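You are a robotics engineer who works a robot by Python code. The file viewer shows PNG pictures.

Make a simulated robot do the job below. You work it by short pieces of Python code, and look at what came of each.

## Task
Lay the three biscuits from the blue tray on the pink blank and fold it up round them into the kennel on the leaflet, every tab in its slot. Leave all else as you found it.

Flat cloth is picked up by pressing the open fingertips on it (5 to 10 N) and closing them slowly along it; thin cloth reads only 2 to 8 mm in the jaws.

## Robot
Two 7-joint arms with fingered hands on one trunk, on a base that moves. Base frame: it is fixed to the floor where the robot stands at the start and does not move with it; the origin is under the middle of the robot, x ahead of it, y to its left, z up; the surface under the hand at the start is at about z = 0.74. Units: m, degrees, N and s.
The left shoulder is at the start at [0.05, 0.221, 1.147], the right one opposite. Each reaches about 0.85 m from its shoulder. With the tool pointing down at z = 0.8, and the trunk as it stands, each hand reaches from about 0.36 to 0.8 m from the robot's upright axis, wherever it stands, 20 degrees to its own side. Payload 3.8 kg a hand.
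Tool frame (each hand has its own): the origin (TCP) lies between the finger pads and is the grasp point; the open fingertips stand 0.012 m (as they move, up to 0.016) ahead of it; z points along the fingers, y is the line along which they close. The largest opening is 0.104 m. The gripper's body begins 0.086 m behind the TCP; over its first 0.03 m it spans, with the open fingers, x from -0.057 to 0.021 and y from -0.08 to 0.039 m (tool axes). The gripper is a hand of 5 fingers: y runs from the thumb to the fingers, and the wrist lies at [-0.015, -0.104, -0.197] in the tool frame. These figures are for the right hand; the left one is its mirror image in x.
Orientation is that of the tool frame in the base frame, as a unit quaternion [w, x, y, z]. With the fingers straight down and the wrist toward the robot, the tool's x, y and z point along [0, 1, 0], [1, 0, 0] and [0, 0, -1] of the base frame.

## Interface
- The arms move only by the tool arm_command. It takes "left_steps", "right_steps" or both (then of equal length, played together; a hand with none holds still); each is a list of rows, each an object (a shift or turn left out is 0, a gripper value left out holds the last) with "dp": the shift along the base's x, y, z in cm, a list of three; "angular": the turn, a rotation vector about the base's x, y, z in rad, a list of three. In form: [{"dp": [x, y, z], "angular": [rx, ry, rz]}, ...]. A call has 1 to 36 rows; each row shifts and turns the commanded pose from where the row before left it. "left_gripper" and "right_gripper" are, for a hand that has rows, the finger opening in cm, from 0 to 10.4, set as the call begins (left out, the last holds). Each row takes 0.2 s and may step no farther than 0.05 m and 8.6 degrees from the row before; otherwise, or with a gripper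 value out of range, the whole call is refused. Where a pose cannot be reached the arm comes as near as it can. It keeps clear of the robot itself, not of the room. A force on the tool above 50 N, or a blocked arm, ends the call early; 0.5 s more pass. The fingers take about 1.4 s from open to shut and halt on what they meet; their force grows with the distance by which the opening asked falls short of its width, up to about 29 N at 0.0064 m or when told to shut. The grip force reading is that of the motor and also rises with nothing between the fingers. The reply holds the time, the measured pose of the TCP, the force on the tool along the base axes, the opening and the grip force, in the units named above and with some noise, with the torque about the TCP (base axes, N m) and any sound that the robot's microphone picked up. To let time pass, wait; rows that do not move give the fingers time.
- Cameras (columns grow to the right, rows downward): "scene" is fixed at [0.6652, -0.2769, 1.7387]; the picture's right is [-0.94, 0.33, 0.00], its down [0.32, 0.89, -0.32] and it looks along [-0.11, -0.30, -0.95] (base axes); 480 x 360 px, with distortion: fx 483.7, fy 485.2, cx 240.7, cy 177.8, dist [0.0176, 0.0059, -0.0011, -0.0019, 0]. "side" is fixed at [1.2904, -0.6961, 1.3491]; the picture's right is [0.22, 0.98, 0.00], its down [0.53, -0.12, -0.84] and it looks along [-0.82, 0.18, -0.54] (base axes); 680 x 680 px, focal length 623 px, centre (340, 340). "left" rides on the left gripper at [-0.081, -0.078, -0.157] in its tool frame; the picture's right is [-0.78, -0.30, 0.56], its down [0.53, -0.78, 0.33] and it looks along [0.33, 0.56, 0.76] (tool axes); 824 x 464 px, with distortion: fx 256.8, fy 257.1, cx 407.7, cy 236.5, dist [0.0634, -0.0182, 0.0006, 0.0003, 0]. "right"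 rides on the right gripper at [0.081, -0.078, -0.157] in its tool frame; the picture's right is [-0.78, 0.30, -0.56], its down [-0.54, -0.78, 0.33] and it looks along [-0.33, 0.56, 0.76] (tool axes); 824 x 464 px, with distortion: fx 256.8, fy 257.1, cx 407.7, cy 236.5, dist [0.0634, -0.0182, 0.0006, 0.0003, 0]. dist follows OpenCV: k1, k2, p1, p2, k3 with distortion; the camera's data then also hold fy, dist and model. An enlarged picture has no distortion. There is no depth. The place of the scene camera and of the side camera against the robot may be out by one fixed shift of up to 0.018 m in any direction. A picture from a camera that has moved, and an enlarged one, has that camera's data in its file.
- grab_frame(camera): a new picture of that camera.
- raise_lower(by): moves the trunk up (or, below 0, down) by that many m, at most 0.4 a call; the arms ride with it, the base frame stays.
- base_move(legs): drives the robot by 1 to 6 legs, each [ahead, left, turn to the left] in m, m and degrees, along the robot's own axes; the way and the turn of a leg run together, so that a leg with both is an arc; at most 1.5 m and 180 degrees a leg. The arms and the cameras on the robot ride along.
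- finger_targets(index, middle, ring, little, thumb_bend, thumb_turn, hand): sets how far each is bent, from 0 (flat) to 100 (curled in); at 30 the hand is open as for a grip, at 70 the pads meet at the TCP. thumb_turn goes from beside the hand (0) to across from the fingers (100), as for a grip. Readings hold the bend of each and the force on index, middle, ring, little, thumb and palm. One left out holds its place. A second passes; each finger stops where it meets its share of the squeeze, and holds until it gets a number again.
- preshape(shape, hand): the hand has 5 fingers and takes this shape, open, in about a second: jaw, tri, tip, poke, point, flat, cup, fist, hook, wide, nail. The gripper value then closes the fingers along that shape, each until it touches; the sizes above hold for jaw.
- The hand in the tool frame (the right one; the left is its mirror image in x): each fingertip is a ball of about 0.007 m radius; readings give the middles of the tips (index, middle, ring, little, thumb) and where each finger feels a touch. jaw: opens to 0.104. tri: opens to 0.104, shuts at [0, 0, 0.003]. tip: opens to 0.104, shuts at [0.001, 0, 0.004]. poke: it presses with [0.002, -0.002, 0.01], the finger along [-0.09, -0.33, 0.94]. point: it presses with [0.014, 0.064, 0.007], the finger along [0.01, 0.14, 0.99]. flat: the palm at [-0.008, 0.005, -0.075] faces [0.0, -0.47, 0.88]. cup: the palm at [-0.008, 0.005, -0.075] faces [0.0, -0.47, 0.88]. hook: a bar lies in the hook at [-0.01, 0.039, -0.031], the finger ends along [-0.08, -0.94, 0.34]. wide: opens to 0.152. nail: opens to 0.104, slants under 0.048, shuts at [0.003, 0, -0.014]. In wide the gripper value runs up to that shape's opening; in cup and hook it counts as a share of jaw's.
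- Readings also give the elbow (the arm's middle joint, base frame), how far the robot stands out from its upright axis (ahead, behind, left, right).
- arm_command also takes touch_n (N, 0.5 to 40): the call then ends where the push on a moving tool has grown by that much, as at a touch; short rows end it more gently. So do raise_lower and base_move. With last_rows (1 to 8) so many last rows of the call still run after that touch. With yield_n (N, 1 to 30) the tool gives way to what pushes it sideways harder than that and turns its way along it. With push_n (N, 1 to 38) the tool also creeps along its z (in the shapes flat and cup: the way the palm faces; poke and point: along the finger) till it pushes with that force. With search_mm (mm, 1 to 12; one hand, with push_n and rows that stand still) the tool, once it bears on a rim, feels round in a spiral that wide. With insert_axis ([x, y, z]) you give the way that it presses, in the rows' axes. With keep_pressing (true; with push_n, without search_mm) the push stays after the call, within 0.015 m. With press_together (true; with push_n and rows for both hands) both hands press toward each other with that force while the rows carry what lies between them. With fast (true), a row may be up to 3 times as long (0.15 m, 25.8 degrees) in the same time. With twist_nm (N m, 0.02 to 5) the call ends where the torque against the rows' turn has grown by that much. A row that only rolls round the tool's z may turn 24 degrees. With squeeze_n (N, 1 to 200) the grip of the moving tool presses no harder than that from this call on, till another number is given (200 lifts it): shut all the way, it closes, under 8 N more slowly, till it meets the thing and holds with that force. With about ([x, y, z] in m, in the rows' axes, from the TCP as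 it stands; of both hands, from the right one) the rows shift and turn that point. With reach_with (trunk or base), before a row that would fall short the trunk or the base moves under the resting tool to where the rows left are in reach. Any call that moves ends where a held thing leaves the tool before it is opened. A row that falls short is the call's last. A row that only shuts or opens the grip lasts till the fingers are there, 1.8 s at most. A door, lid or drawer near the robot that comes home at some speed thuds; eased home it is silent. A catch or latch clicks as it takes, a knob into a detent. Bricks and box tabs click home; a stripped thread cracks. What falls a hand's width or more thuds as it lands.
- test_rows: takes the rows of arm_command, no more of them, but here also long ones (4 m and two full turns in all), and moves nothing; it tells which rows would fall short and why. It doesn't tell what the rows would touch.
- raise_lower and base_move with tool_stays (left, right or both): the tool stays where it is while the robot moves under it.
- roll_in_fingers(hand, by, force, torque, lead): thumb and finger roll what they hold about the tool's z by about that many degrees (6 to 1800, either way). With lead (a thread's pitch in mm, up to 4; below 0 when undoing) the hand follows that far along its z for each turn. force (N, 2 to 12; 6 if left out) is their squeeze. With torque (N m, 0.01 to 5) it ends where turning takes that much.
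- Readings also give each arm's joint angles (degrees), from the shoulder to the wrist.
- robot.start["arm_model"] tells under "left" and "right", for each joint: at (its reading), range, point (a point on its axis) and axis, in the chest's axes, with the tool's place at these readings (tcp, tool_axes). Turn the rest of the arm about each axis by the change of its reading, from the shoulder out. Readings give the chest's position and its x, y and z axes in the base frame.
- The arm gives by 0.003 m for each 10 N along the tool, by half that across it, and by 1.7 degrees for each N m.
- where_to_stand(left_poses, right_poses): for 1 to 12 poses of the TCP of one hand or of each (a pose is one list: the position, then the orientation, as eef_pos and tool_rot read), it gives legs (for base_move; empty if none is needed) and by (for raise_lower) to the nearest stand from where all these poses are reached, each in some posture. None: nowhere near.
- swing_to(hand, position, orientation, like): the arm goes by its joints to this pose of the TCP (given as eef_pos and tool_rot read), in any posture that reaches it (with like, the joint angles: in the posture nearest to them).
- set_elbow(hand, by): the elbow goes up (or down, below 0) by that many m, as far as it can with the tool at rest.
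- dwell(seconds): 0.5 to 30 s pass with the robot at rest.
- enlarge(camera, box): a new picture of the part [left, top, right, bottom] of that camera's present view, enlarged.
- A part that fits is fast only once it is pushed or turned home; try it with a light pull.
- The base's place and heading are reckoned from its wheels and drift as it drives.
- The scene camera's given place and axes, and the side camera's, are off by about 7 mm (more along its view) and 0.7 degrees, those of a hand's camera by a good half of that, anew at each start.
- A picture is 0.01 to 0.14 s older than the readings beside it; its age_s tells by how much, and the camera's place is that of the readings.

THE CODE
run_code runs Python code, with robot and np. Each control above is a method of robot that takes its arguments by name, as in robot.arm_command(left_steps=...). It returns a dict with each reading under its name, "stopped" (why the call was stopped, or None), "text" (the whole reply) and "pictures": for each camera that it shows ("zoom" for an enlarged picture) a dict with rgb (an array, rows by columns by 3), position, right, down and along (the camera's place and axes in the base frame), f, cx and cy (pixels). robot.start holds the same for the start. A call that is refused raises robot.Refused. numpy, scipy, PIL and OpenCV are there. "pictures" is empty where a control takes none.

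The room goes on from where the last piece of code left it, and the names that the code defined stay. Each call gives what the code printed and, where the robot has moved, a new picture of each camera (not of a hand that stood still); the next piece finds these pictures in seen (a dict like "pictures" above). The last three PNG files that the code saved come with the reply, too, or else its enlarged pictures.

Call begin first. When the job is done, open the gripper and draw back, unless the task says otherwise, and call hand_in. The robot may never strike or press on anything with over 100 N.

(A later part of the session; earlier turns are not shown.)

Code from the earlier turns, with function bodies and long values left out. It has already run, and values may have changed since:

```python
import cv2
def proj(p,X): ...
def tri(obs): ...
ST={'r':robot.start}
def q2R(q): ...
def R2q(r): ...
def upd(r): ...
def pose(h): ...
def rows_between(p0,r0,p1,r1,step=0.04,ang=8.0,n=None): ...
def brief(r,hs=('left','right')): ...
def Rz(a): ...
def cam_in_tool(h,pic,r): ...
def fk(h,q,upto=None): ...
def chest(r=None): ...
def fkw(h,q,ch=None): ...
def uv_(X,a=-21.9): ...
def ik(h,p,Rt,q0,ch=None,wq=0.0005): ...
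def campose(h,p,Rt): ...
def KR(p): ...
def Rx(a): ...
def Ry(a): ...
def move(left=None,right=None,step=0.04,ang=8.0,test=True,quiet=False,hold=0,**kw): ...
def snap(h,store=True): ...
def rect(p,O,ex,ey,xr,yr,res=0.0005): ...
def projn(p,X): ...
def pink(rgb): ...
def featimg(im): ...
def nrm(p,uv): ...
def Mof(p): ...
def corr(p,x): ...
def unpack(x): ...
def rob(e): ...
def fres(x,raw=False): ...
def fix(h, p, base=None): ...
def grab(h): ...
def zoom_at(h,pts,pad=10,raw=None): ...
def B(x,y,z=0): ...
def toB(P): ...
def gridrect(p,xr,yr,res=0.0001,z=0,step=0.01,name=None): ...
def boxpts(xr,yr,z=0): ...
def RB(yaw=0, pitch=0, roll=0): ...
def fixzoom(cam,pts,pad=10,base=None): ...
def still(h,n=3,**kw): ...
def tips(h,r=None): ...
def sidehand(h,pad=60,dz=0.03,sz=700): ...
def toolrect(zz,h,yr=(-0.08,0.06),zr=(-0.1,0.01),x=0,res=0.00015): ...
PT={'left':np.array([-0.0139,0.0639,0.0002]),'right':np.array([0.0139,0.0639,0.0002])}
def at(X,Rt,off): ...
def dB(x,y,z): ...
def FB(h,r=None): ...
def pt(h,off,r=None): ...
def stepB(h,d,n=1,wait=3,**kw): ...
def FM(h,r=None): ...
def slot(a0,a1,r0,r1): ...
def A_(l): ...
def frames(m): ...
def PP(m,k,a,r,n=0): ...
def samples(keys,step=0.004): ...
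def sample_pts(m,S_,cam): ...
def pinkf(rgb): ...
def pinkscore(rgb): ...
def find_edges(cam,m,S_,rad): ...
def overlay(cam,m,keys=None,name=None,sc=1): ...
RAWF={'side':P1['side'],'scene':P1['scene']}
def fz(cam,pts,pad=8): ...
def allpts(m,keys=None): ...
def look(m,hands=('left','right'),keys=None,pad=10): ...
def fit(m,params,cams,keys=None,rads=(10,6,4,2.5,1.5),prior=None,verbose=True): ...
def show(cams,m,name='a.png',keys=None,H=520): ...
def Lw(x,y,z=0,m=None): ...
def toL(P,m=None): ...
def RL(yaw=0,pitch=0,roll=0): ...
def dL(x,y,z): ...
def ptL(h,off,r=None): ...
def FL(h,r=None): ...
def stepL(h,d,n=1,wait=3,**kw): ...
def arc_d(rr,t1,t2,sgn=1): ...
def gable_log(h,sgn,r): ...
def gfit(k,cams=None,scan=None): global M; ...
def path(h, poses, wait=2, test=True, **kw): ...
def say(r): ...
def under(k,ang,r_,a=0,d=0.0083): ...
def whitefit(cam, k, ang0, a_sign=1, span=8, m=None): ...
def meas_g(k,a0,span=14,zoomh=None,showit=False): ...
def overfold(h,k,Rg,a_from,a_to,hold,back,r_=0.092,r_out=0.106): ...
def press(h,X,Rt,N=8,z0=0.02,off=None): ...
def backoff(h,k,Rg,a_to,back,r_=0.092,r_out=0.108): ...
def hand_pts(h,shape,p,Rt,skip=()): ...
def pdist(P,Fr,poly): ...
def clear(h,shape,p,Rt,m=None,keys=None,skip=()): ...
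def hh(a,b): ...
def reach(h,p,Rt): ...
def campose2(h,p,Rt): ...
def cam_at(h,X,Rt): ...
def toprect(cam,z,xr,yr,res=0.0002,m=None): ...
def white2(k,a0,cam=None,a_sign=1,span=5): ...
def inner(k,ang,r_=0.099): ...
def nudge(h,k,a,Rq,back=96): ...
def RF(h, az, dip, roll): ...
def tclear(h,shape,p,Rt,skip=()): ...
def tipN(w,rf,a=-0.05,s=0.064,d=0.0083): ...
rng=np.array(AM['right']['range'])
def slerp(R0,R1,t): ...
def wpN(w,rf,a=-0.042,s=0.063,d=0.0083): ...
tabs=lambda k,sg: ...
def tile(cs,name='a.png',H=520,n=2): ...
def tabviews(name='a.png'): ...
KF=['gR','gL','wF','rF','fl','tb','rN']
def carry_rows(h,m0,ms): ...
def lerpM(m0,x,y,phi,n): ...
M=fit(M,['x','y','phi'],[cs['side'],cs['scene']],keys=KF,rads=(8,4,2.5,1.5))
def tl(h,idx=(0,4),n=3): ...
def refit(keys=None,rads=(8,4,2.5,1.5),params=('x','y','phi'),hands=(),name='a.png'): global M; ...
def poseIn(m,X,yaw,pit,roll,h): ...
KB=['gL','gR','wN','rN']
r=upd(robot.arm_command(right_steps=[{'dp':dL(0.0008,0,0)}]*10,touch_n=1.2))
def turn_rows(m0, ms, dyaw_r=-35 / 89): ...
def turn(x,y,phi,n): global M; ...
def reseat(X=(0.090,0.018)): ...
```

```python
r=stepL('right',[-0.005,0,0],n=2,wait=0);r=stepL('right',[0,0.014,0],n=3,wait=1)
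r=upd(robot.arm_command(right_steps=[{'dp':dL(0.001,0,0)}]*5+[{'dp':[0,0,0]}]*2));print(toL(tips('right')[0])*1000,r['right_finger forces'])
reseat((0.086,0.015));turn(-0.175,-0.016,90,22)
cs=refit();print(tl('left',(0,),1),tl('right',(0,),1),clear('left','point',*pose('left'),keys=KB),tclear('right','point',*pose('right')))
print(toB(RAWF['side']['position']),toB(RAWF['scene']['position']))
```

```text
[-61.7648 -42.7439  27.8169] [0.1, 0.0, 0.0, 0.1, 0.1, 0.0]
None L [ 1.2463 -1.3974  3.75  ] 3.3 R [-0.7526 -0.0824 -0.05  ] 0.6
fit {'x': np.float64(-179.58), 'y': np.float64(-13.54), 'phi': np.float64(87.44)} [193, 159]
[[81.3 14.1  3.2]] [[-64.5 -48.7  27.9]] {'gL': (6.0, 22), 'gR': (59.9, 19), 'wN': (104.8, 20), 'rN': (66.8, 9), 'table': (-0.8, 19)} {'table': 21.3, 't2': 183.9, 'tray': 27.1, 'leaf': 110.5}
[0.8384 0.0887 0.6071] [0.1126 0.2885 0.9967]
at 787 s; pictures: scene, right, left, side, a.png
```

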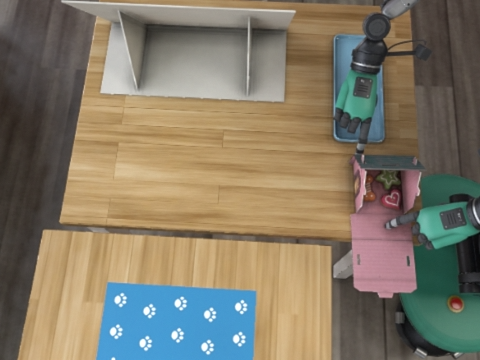

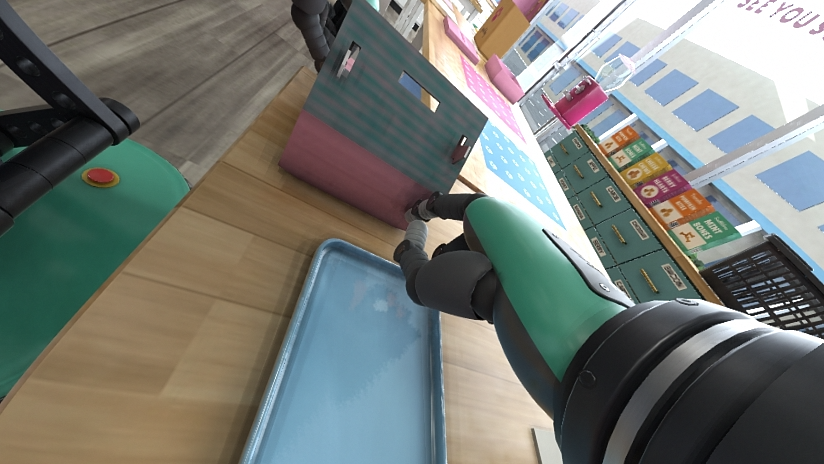

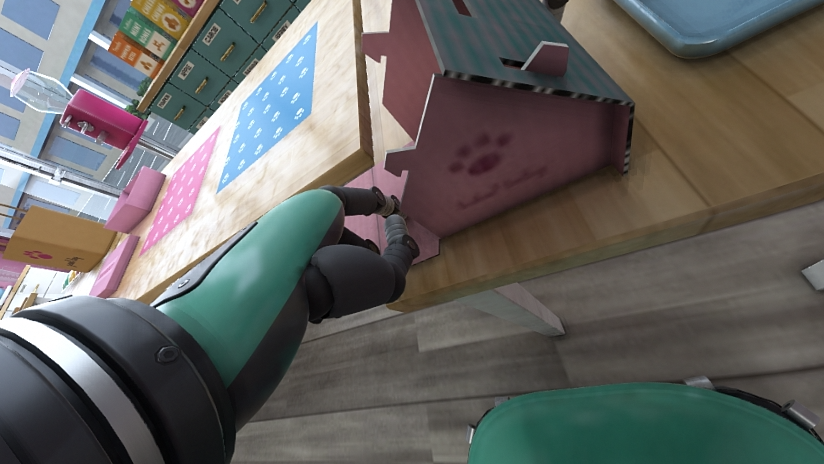

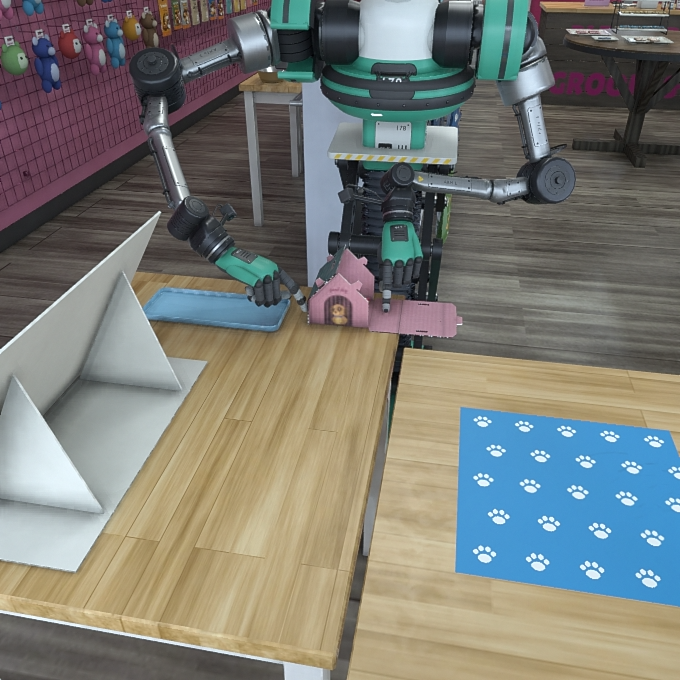

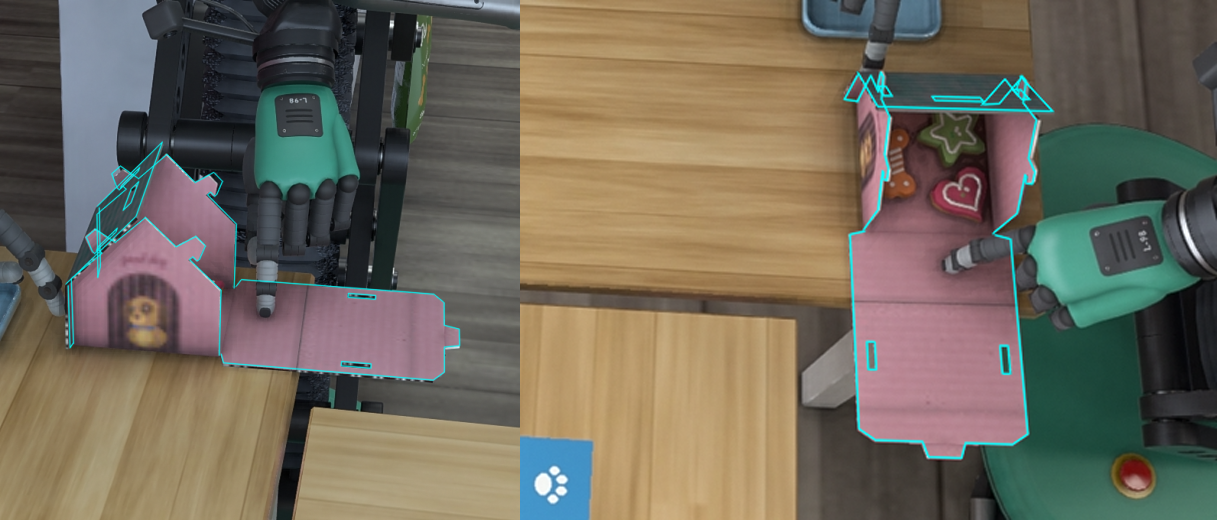

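```python
r=stepL('left',[0,0,0.008],n=6,wait=0)
r=stepL('left',[0.03,0,0.012],n=4,wait=0)
r=stepL('left',[0.06,0.01,0.03],n=4,wait=0)
r=stepL('right',[-0.012,0,0.0],n=3,wait=1)
def tclear(h,shape,p,Rt,skip=()):
    P,Rad,I=hand_pts(h,shape,p,Rt,skip);Q=np.array([toB(q) for q in P])
    def box(lo,hi):
        d=np.linalg.norm(np.maximum(np.maximum(np.array(lo)-Q,Q-np.array(hi)),0),axis=1)-Rad;return round(float(d.min())*1000,1)
    return dict(table=box([-0.275,-0.6,-0.10],[0.5,0.10,0]),t2=box([-0.07,0.1,-0.10],[0.6,0.7,0]),tray=box([-0.21,-0.40,0],[-0.09,-0.12,0.013]),leaf=box([0.015,-0.45,0],[0.5,-0.22,0.27]))
cs=refit(hands=('left',))
def tipF(w,rf,a=0.025,s=0.064,d=0.0083):
    m=dict(M,wF=w,rF=rf);return PP(m,'rF',a,s,-d),m
q0=ST['r']['left_joint angles']
for az in (180,200,220,240):
  for dip in (-15,0,20):
    for roll in (0,25):
      Rt=RF('left',az,dip,roll);q=q0;mm=[];cl=[];rc=[]
      for w,rf in((0,0),(45,0),(90,0),(90,45)):
        X,m=tipF(w,rf);p,_=at(X,Rt,PT['left']);q,e1,e2=ik('left',p,Rt,q);mm.append(np.minimum(q-rng[:,0],rng[:,1]-q).min() if e1*1000+e2<1 else -1)
        c1=clear('left','point',p,Rt,m=m,keys=['rF','wF','gL','fl','tb'],skip=(19,));t=tclear('left','point',p,Rt)
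        cl.append((min(c1[k][0] for k in('rF','wF','gL','fl','tb')),min(t.values())));rc.append(reach('left',p,Rt))
      print(az,dip,roll,'margin',np.round(mm),'clr',np.array(cl)[:,0],np.array(cl)[:,1].min(),min(rc),max(rc))
```

```text
fit {'x': np.float64(-180.22), 'y': np.float64(-14.12), 'phi': np.float64(87.66)} [198, 157, 139]
180 -15 0 margin [47. 53. 42. 46.] clr [ 1.7 13.6 15.4 -4.1] 11.1 0.437 0.56
180 -15 25 margin [38. 37. 26. 30.] clr [-6.7 13.  15.8  8.5] 33.4 0.374 0.499
180 0 0 margin [65. 41. 30. 34.] clr [-5.5 10.9 16.  -0.6] 31.9 0.391 0.516
180 0 25 margin [46. 25. 16. 20.] clr [-5.7  5.1 16.  11.9] 53.5 0.329 0.451
180 20 0 margin [46. 26. 17. 20.] clr [-8.8  6.  14.9 10.9] 53.4 0.331 0.453
180 20 25 margin [30. 13.  6. 10.] clr [-8.5 -7.  14.5 14.9] 53.4 0.28 0.388
200 -15 0 margin [50. 46. 40. 38.] clr [ 2.2 11.6 10.5 -0.7] 11.1 0.428 0.54
200 -15 25 margin [50. 30. 23. 28.] clr [-6.7  5.5 13.8  3.1] 34.9 0.357 0.471
200 0 0 margin [48. 34. 27. 33.] clr [-4.2  6.4 13.8  4.9] 31.9 0.377 0.491
200 0 25 margin [38. 18. 13. 19.] clr [-6.9 -3.  14.1  8.2] 53.3 0.312 0.421
200 20 0 margin [37. 19. 14. 19.] clr [-8.8 -2.2 10.6 12.6] 53.3 0.316 0.424
200 20 25 margin [24.  7.  4. 11.] clr [-8.5 -4.7  6.8 13.6] 53.2 0.271 0.362
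220 -15 0 margin [34. 34. 24. 17.] clr [ 3.2  2.6  1.1 -7.6] 10.6 0.448 0.539
220 -15 25 margin [38. 29. 22. 16.] clr [-4.2 -2.5  5.8 -5.1] 28.2 0.376 0.466
220 0 0 margin [34. 30. 18. 12.] clr [-2.3 -1.6  0.8 -0.1] 28.8 0.397 0.487
220 0 25 margin [30. 19. 10.  3.] clr [-6.4 -5.9  2.3  3.2] 37.2 0.334 0.416
220 20 0 margin [-1. 13. 19. 26.] clr [-8.8 -4.  -2.5  7.5] 39.2 0.339 0.42
220 20 25 margin [21.  9.  1.  1.] clr [-8.5  0.2 -5.9 11.2] 34.5 0.293 0.362
240 -15 0 margin [16. 14.  5.  1.] clr [ 2.2 -5.7 -1.8 -4. ] -1.5 0.487 0.557
240 -15 25 margin [17. 11.  1.  1.] clr [-4.6 -2.6 -5.3  0.4] 3.4 0.415 0.484
240 0 0 margin [-1 -1 -1 -1] clr [-4.4 -2.6 -1.8 -5.8] 9.2 0.436 0.506
240 0 25 margin [5. 1. 1. 1.] clr [-4.5  2.4 -6.8  4.2] 5.8 0.371 0.437
240 20 0 margin [-1.  9. 17. 14.] clr [-8.8 -3.6 -0.8 -3.3] 8.4 0.377 0.442
240 20 25 margin [ 1. 16. 18. 12.] clr [-8.5 -7.3 -2.9  5.5] 5.4 0.333 0.404
at 792 s; pictures: scene, right, left, side, a.png
```

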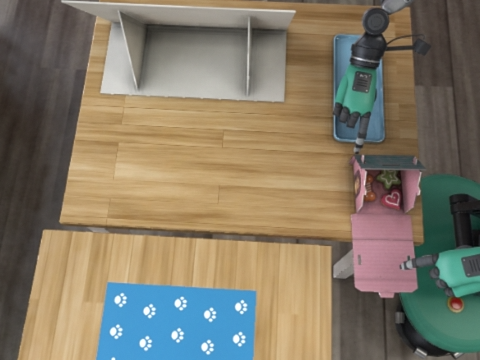

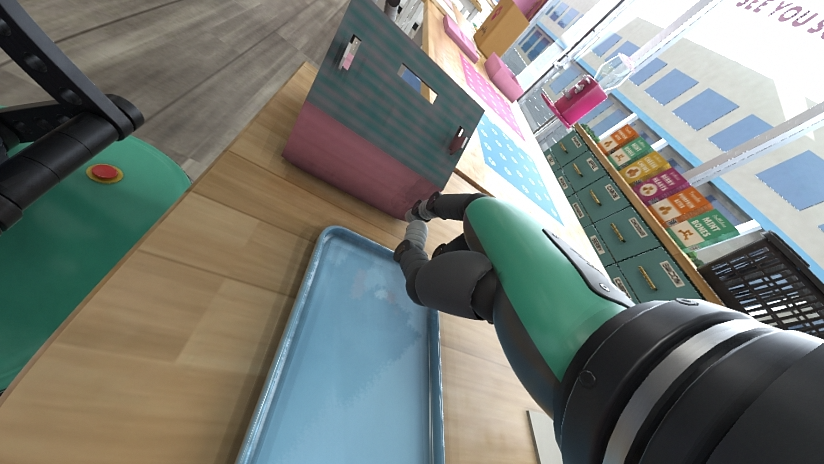

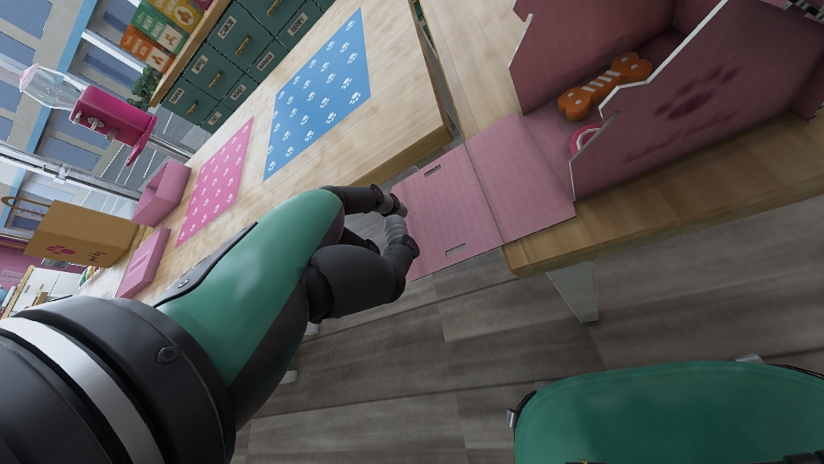

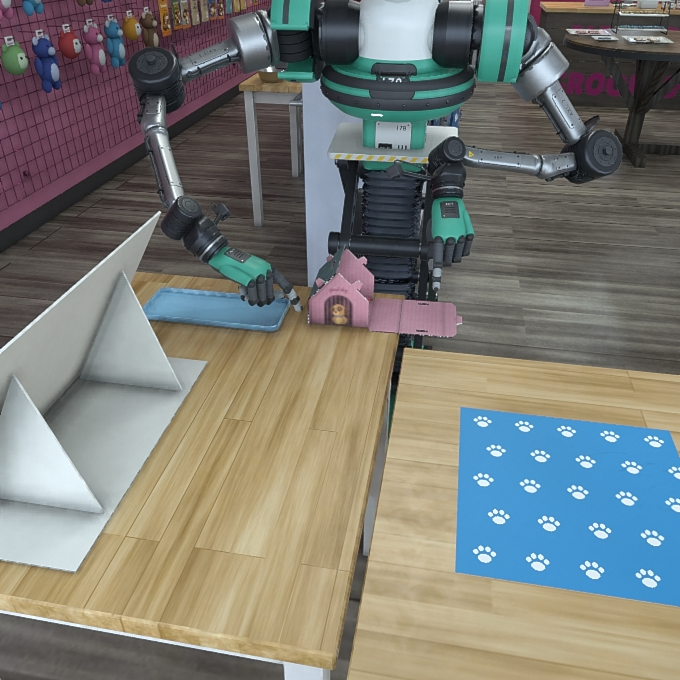

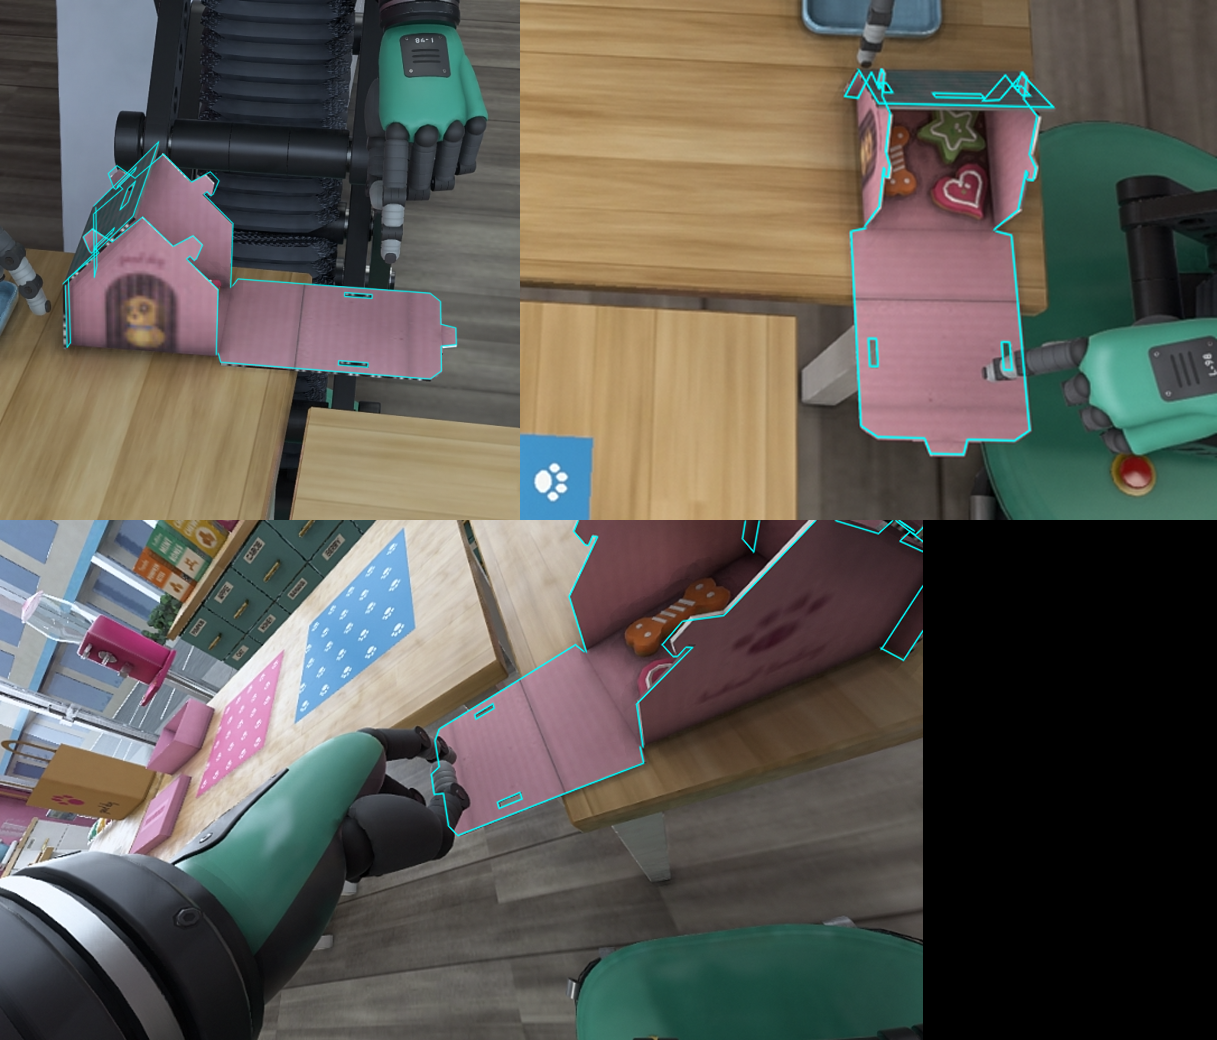

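```python
M=fit(M,['x','y','phi','rN'],list(cs.values()),keys=KF,rads=(3,2,1.5))
Rk=RL(-10,35)
def slotX(rN,a=0.008): return PP(dict(M,rN=rN),'rN',a,0.056,-0.0065)
print(toL(slotX(M['rN']))*1000,toL(slotX(45))*1000)
w=at(slotX(45),Rk,PT['right'])
for wf,rf in((90,20),(90,41),(90,46)):
    print(clear('right','point',*w,m=dict(M,rN=45,wF=wf,rF=rf),keys=['gL','gR','rN','wN','rF','fl','tb'],skip=(19,)),clear('right','point',*w,m=dict(M,rN=45,wF=wf,rF=rf),keys=['fl','tb']),tclear('right','point',*w),reach('right',*w))
p,R0=pose('right')
W=[at(Lw(-0.08,-0.04,0.07),slerp(R0,Rk,0.4),PT['right']),at(Lw(-0.065,-0.01,0.115),Rk,PT['right']),at(slotX(M['rN'])+[0,0,0.018],Rk,PT['right'])]
for w in W: print(clear('right','point',*w,keys=KB),tclear('right','point',*w),reach('right',*w))
r=path('right',W,wait=3,_step=0.012);print(tl('right',(0,)))
cr,raw=grab('right');z1=zoom_at('right',[slotX(42)],60,raw);z2=fz('side',[slotX(42)],40);z3=fz('scene',[slotX(42)],30)
show([z1,z2,z3],M,keys=['rN','gL','gR'])
```

```text
fit {'x': np.float64(-180.21), 'y': np.float64(-14.51), 'phi': np.float64(87.67), 'rN': np.float64(40.45)} [198, 157, 142]
[-23.6124   8.     100.5302] [-19.9982   8.      97.8942]
{'gL': (30.4, 22), 'gR': (42.5, 3), 'rN': (14.3, 18), 'wN': (38.1, 22), 'rF': (53.0, 18), 'fl': (52.9, 18), 'tb': (56.6, 18), 'table': (82.3, 1)} {'fl': (48.7, 19), 'tb': (56.6, 18), 'table': (82.3, 1)} {'table': 79.8, 't2': 197.2, 'tray': 66.9, 'leaf': 173.1} 0.456
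{'gL': (30.4, 22), 'gR': (42.5, 3), 'rN': (14.3, 18), 'wN': (38.1, 22), 'rF': (25.3, 18), 'fl': (19.0, 18), 'tb': (19.5, 18), 'table': (82.3, 1)} {'fl': (19.0, 18), 'tb': (19.5, 18), 'table': (82.3, 1)} {'table': 79.8, 't2': 197.2, 'tray': 66.9, 'leaf': 173.1} 0.456
{'gL': (30.4, 22), 'gR': (42.5, 3), 'rN': (14.3, 18), 'wN': (38.1, 22), 'rF': (20.0, 18), 'fl': (10.2, 18), 'tb': (10.4, 18), 'table': (82.3, 1)} {'fl': (10.2, 18), 'tb': (10.4, 18), 'table': (82.3, 1)} {'table': 79.8, 't2': 197.2, 'tray': 66.9, 'leaf': 173.1} 0.456
{'gL': (87.8, 19), 'gR': (24.8, 19), 'wN': (21.7, 19), 'rN': (21.7, 19), 'table': (65.0, 19)} {'table': 62.5, 't2': 213.7, 'tray': 54.2, 'leaf': 109.9} 0.49
{'gL': (62.8, 19), 'gR': (46.4, 19), 'wN': (53.6, 19), 'rN': (39.2, 19), 'table': (99.4, 1)} {'table': 96.9, 't2': 229.8, 'tray': 83.9, 'leaf': 141.0} 0.472
{'gL': (42.2, 22), 'gR': (53.5, 3), 'wN': (57.8, 21), 'rN': (10.0, 19), 'table': (102.9, 1)} {'table': 100.4, 't2': 210.2, 'tray': 87.4, 'leaf': 171.8} 0.445
[[-24.2   7.9 118.5]]
at 796 s; pictures: scene, right, side, a.png
```

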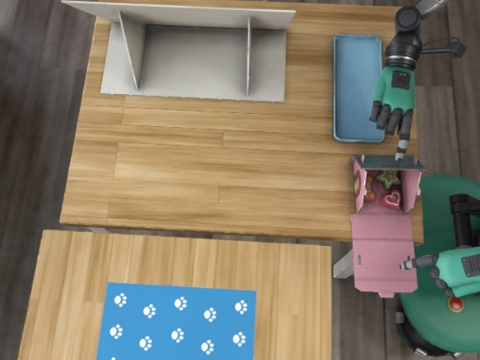

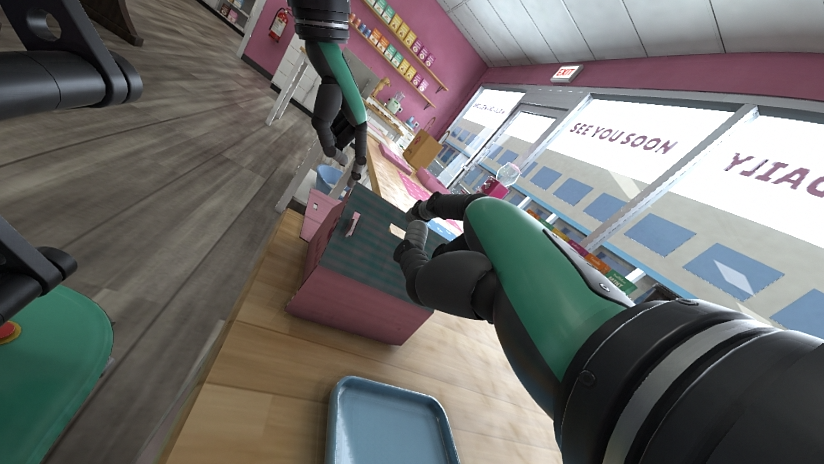

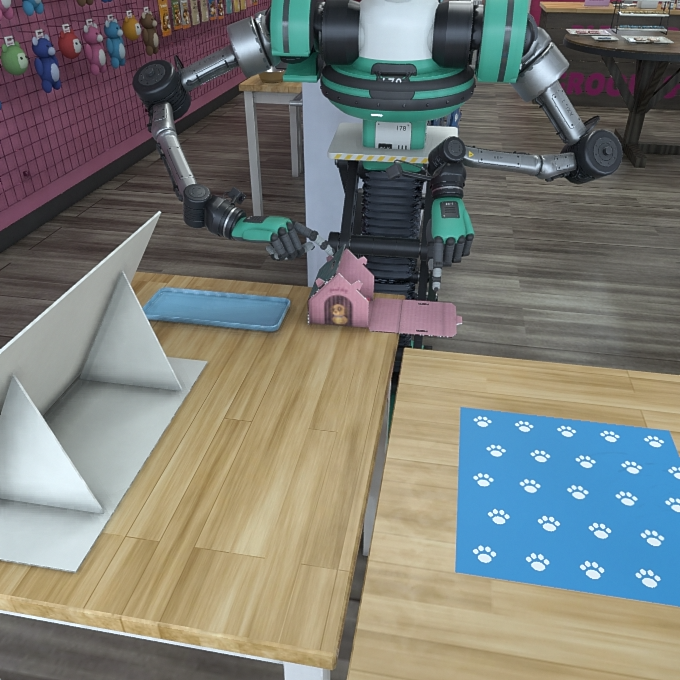

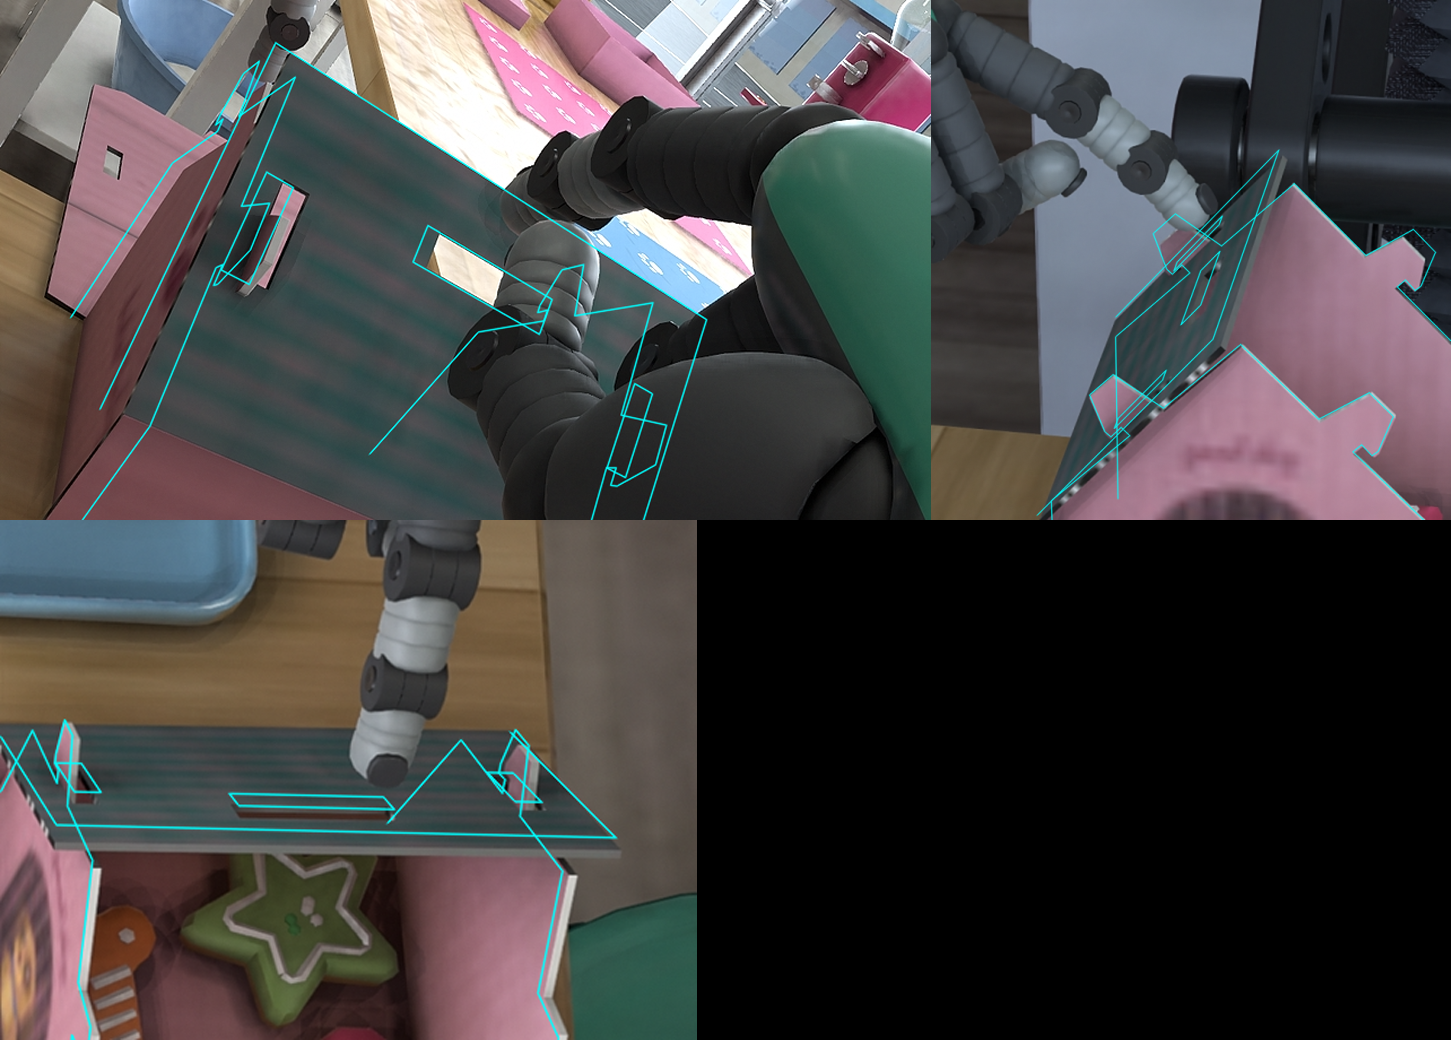

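```python
r=still('right',6);F0=FL('right');print(F0)
r=stepL('right',[0.0015,0,-0.013],n=6,wait=2)
for i in range(14):
    F=FL('right')-F0
    dx=0.0005 if (i>=4 and F[0]>-0.6 and F[2]>0.4) else 0
    r=stepL('right',[dx,0,-0.001],n=1,wait=3);F=FL('right')-F0
    print(i,F.round(2),r['right_finger forces'][0],(toL(tips('right')[0])*1000).round(1))
    if F[2]>4: break
z2=fz('side',[slotX(42)],40);z3=fz('scene',[slotX(42)],30);tile([z2,z3])
```

```text
[ 0.3892 -0.1518  0.03  ]
0 [-0.78  0.06  0.21] 0.1 [-21.8   7.4 103.5]
1 [-0.32  0.06  0.23] 0.1 [-21.7   8.5 104.1]
2 [-0.46  0.15  0.12] 0.3 [-21.1   9.9 102.7]
3 [-0.71  0.15  0.39] 0.3 [-22.4   8.8 102.2]
4 [-0.87  0.31  0.12] 0.2 [-21.1   7.9 101.4]
5 [-0.73  0.17 -0.06] 0.1 [-21.2   6.5 100.2]
6 [-0.67  0.1   0.01] 0.2 [-21.6   6.2  99. ]
7 [-0.81 -0.17  0.67] 0.6 [-20.7   8.2  97.6]
8 [-0.13  0.11  0.28] 0.5 [-20.5   8.4  95.4]
9 [-0.35  0.01  0.04] 0.2 [-21.8   8.6  94.2]
10 [-0.28  0.2   0.69] 0.3 [-21.4   8.9  94.5]
11 [-0.7   0.11  0.66] 0.5 [-21.5   8.2  94.4]
12 [-0.57  0.16  0.52] 1.0 [-21.4   8.1  93.4]
13 [-0.96 -0.37  1.18] 0.7 [-21.2   7.6  91.3]
at 814 s; pictures: scene, right, side, a.png
```

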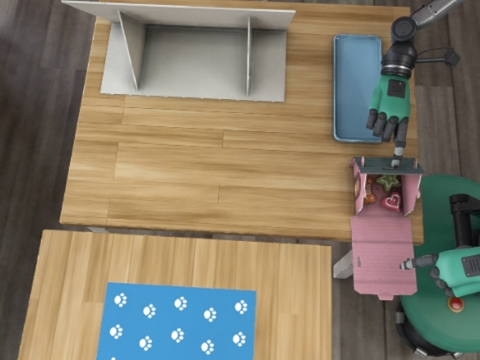

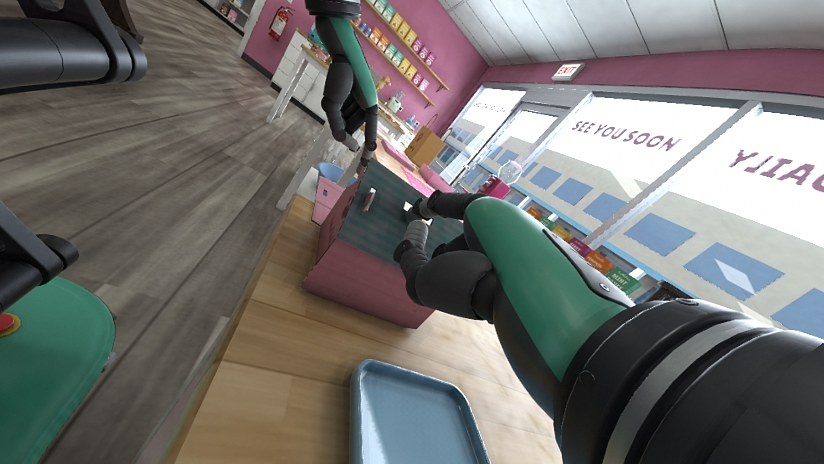

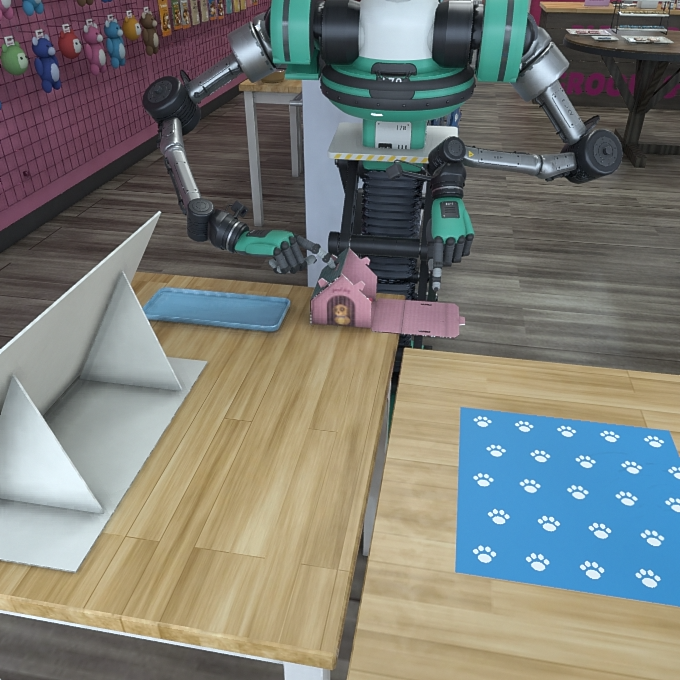

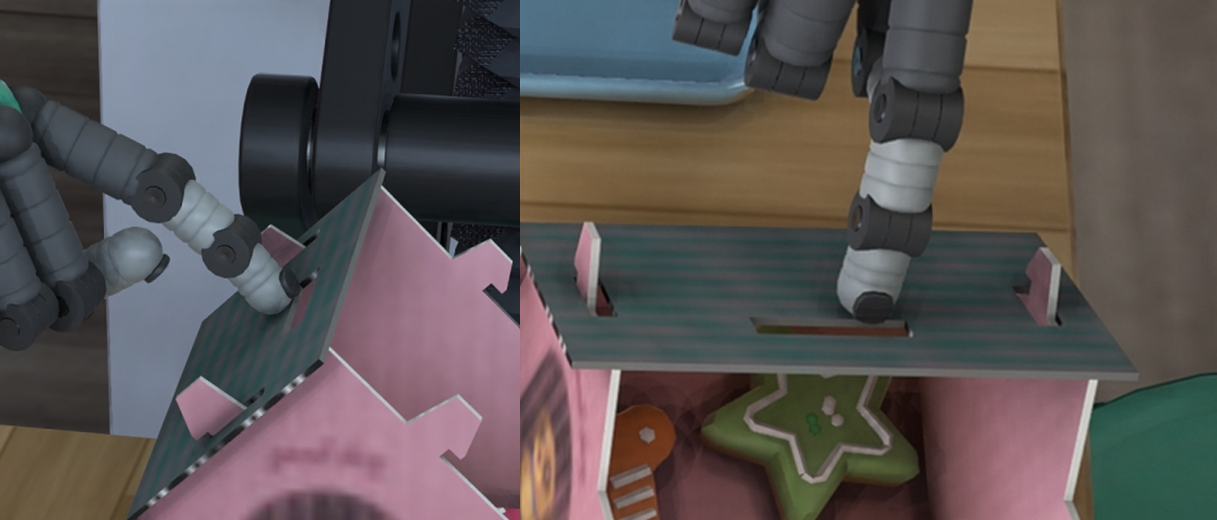

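```python
for i in range(3):
    r=upd(robot.dwell(seconds=0.5));ft=np.array(r['right_fingertips']);t=r.get('right_touch')
    print(None if not t or t[0] is None else ((np.array(t[0])-ft[0])*1000).round(1),r['right_finger forces'][0],FL('right')-F0)
M['rN']=44
cs=refit(params=('x','y','phi','rN'),hands=('left',));print(tl('right',(0,)),toL(slotX(M['rN']))*1000)
```

```text
[0.5 2.5 6.8] 1.1 [-0.3847  0.1963  1.04  ]
[1.3 2.4 5.4] 1.1 [-0.9376  0.0186  1.24  ]
[1.3 2.6 5.9] 1.0 [-0.7974  0.382   1.03  ]
fit {'x': np.float64(-179.66), 'y': np.float64(-9.2), 'phi': np.float64(87.29), 'rN': np.float64(38.99)} [191, 148, 149]
[[-27.4   7.5  90. ]] [-24.82     8.     101.3174]
at 817 s; pictures: scene, side, a.png
```

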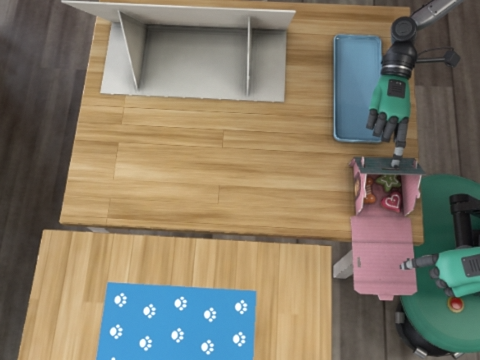

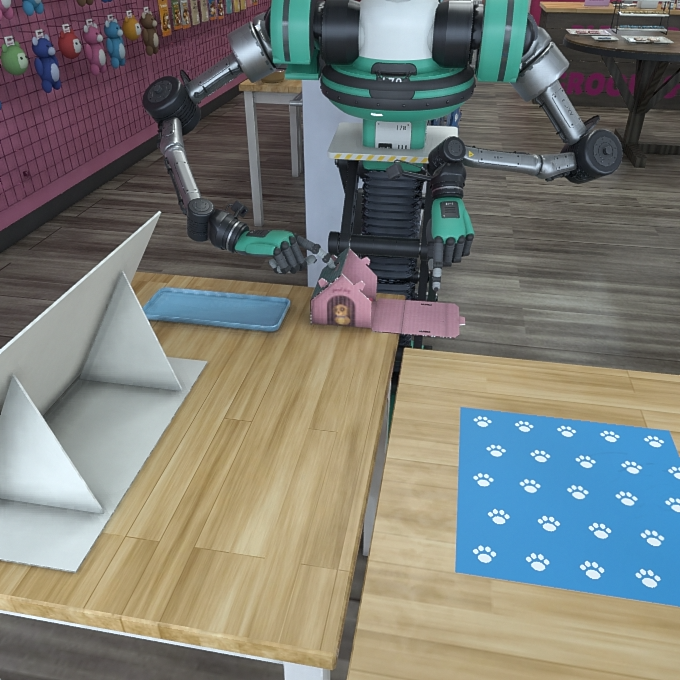

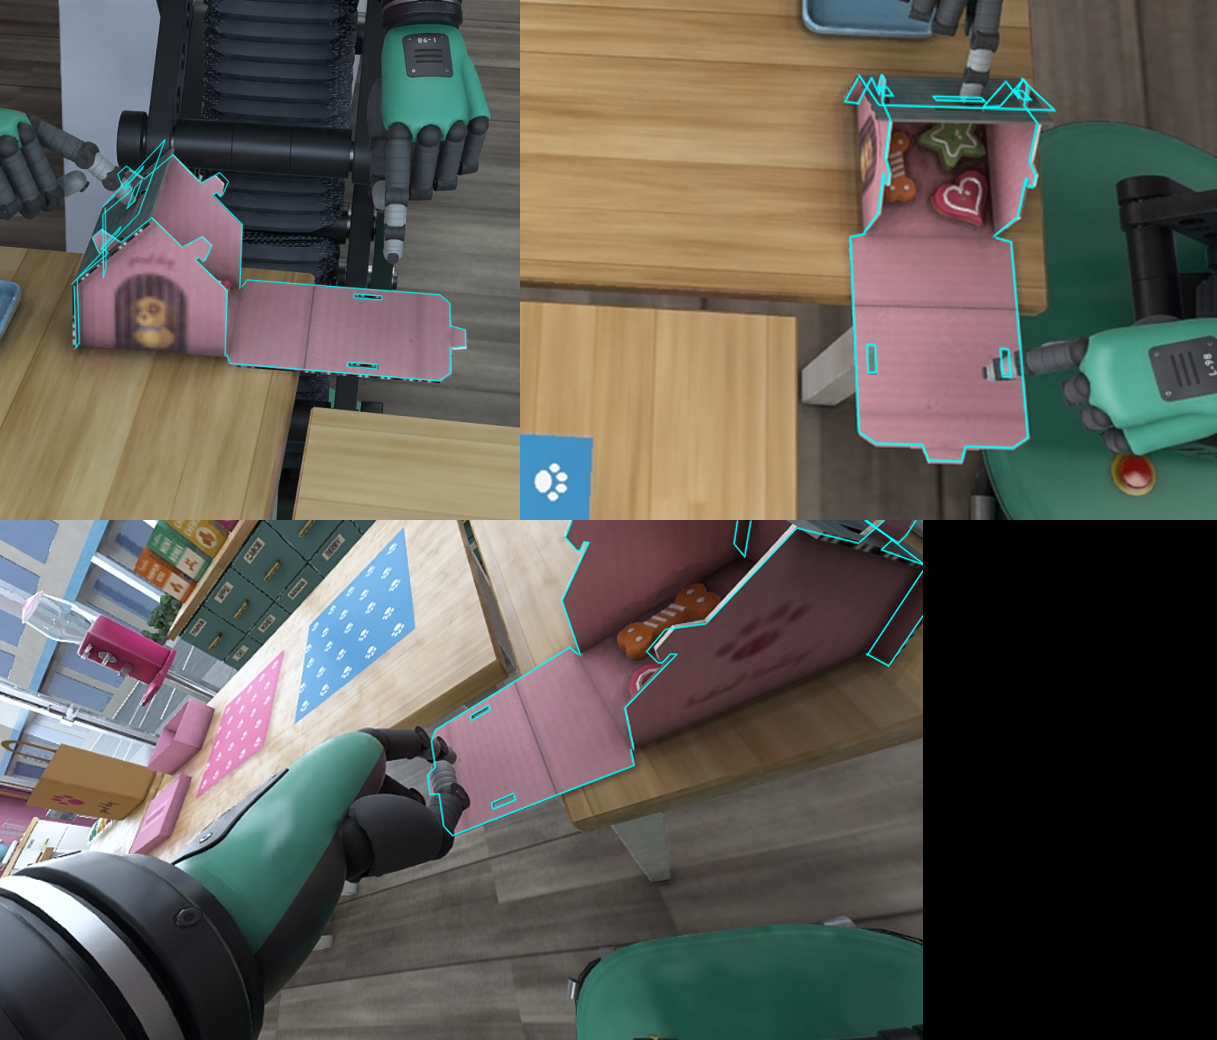

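```python
M['rN']=45
z2=fz('side',[slotX(45)],40);z3=fz('scene',[slotX(45)],30)
M=fit(M,['x','y','phi'],[fz('side',allpts(M),15),fz('scene',allpts(M),15)],keys=KF,rads=(3,2,1.5))
def mark(cam,P,rad=0.007,im=None,col=(255,255,0)):
    im=(overlay(cam,M,['rN','gR','gL','rF','fl','tb']) if im is None else im).copy();u=projn(cam,np.atleast_2d(P))[0];px=cam['f']*rad/np.linalg.norm(np.array(cam['position'])-P)
    cv2.circle(im,tuple(np.round(u*8).astype(int)),int(px*8),col,1,cv2.LINE_AA,3);return im
T=Lw(*(tl('right',(0,),4)[0]/1000));print(toL(T))
tile([mark(z2,T),mark(z3,T)],H=680)
```

```text
fit {'x': np.float64(-179.58), 'y': np.float64(-8.38), 'phi': np.float64(87.23)} [194, 155]
[-0.0275  0.0069  0.0914]
at 819 s; pictures: scene, side, a.png
```

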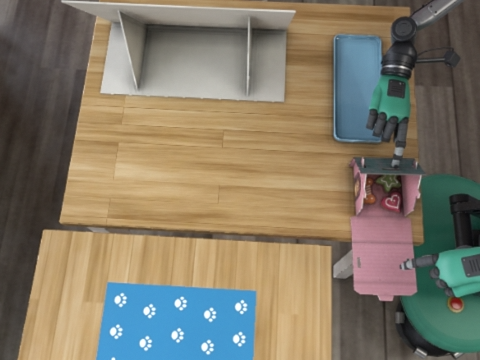

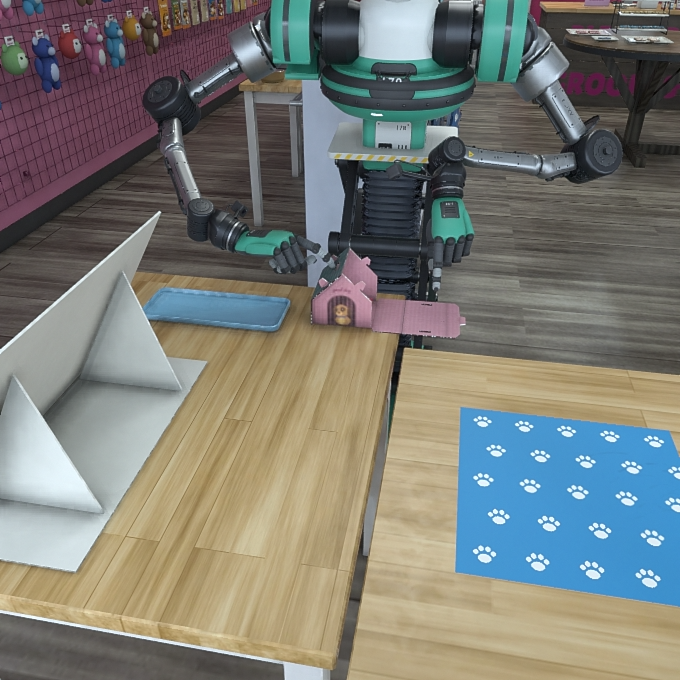

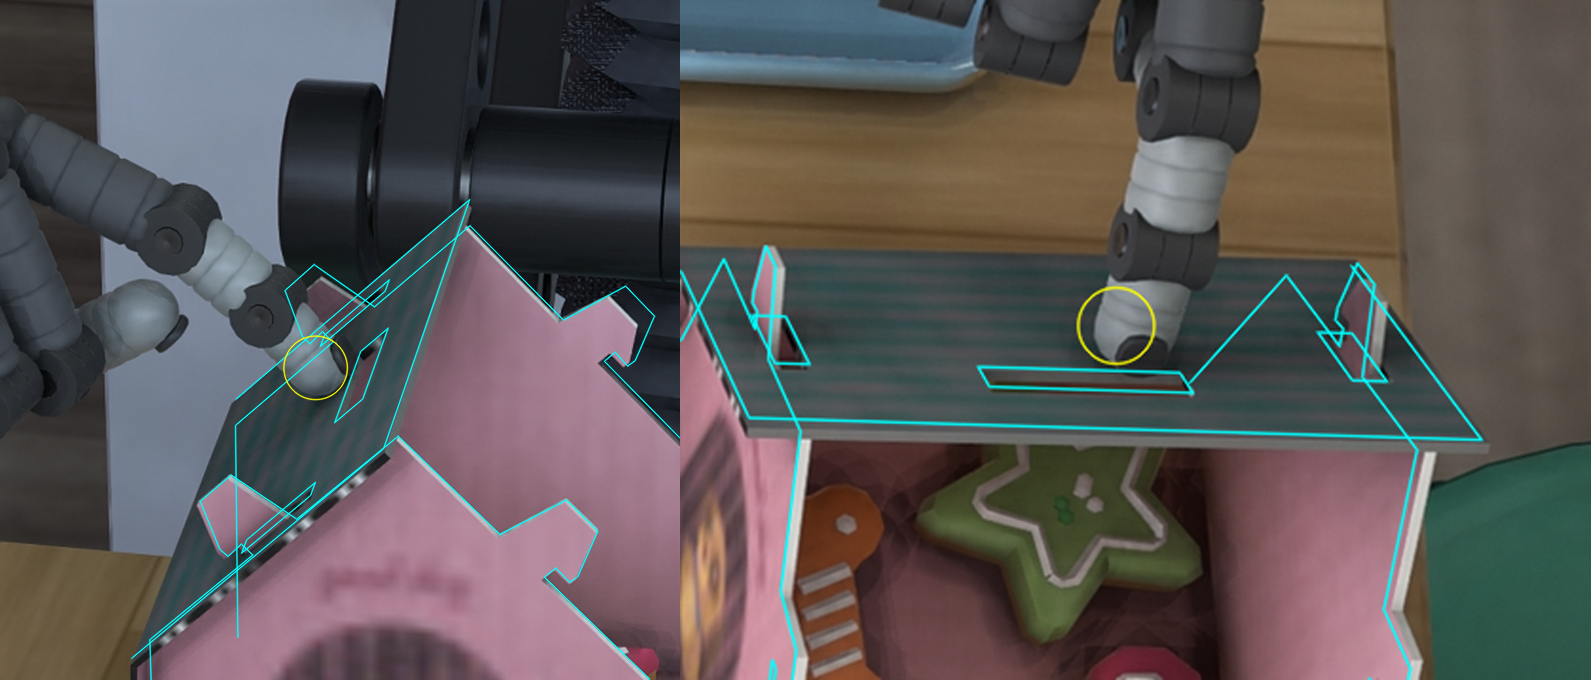

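```python
r=stepL('right',[-0.0075,0,0.0075],n=5,wait=1)
Rk=RL(-10,48)
X=Lw(-0.0275-0.0075+0.0074,0.004,0.0914+0.0075+0.0074)
print(clear('right','point',*at(slotX(45),Rk,PT['right']),keys=['gL','gR','rN','wN'],skip=(19,)),tclear('right','point',*at(slotX(45),Rk,PT['right'])))
r=path('right',[at(X,Rk,PT['right'])],wait=3,_step=0.003)
T=tl('right',(0,),4)[0]/1000;e=toL(X)-T;print(T,e)
r=stepL('right',e,n=1,wait=6);F0=FL('right')
for i in range(14):
    r=stepL('right',[0.001,0,-0.0009],n=1,wait=3);F=FL('right')-F0;T=toL(tips('right')[0])*1000
    print(i,F.round(2),r['right_finger forces'][0],T.round(1))
    if i>=9: break
T=Lw(*(tl('right',(0,),2)[0]/1000))
M=fit(M,['x','y','phi'],[fz('side',allpts(M),15),fz('scene',allpts(M),15)],keys=KF,rads=(5,3,2,1.5));print(toL(T))
z2=fz('side',[slotX(45)],40);z3=fz('scene',[slotX(45)],30);tile([mark(z2,T),mark(z3,T)],H=680)
```

```text
{'gL': (28.2, 22), 'gR': (40.2, 3), 'rN': (13.9, 18), 'wN': (25.4, 21), 'table': (61.8, 20)} {'table': 59.3, 't2': 192.8, 'tray': 46.3, 'leaf': 174.3}
[-0.0295  0.0042  0.1058] [ 0.0019 -0.0002  0.0005]
0 [-0.57 -0.27  0.43] 0.0 [-25.1   3.7 106.3]
1 [ 0.18  0.05 -0.11] 0.1 [-25.1   3.7 104.3]
2 [ 0.11 -0.18 -0.21] 0.0 [-23.4   3.4 103. ]
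3 [-0.06 -0.09 -0.06] 0.0 [-21.8   4.4 102.2]
4 [ 0.16 -0.22 -0.15] 0.1 [-21.3   3.2 102. ]
5 [-0.08 -0.12  0.54] 0.3 [-20.8   4.  101.6]
6 [-0.6   0.26  0.53] 0.3 [-21.6   2.5  99.3]
7 [ 0.06 -0.27  0.24] 0.4 [-20.7   3.8  98.1]
8 [-0.1   0.24  0.33] 0.3 [-16.9   4.4  99.6]
9 [-0.36 -0.46  0.64] 0.4 [-17.    3.   97.8]
fit {'x': np.float64(-179.67), 'y': np.float64(-3.03), 'phi': np.float64(87.0)} [201, 153]
[-0.0228  0.0026  0.0974]
at 836 s; pictures: scene, right, side, a.png
```

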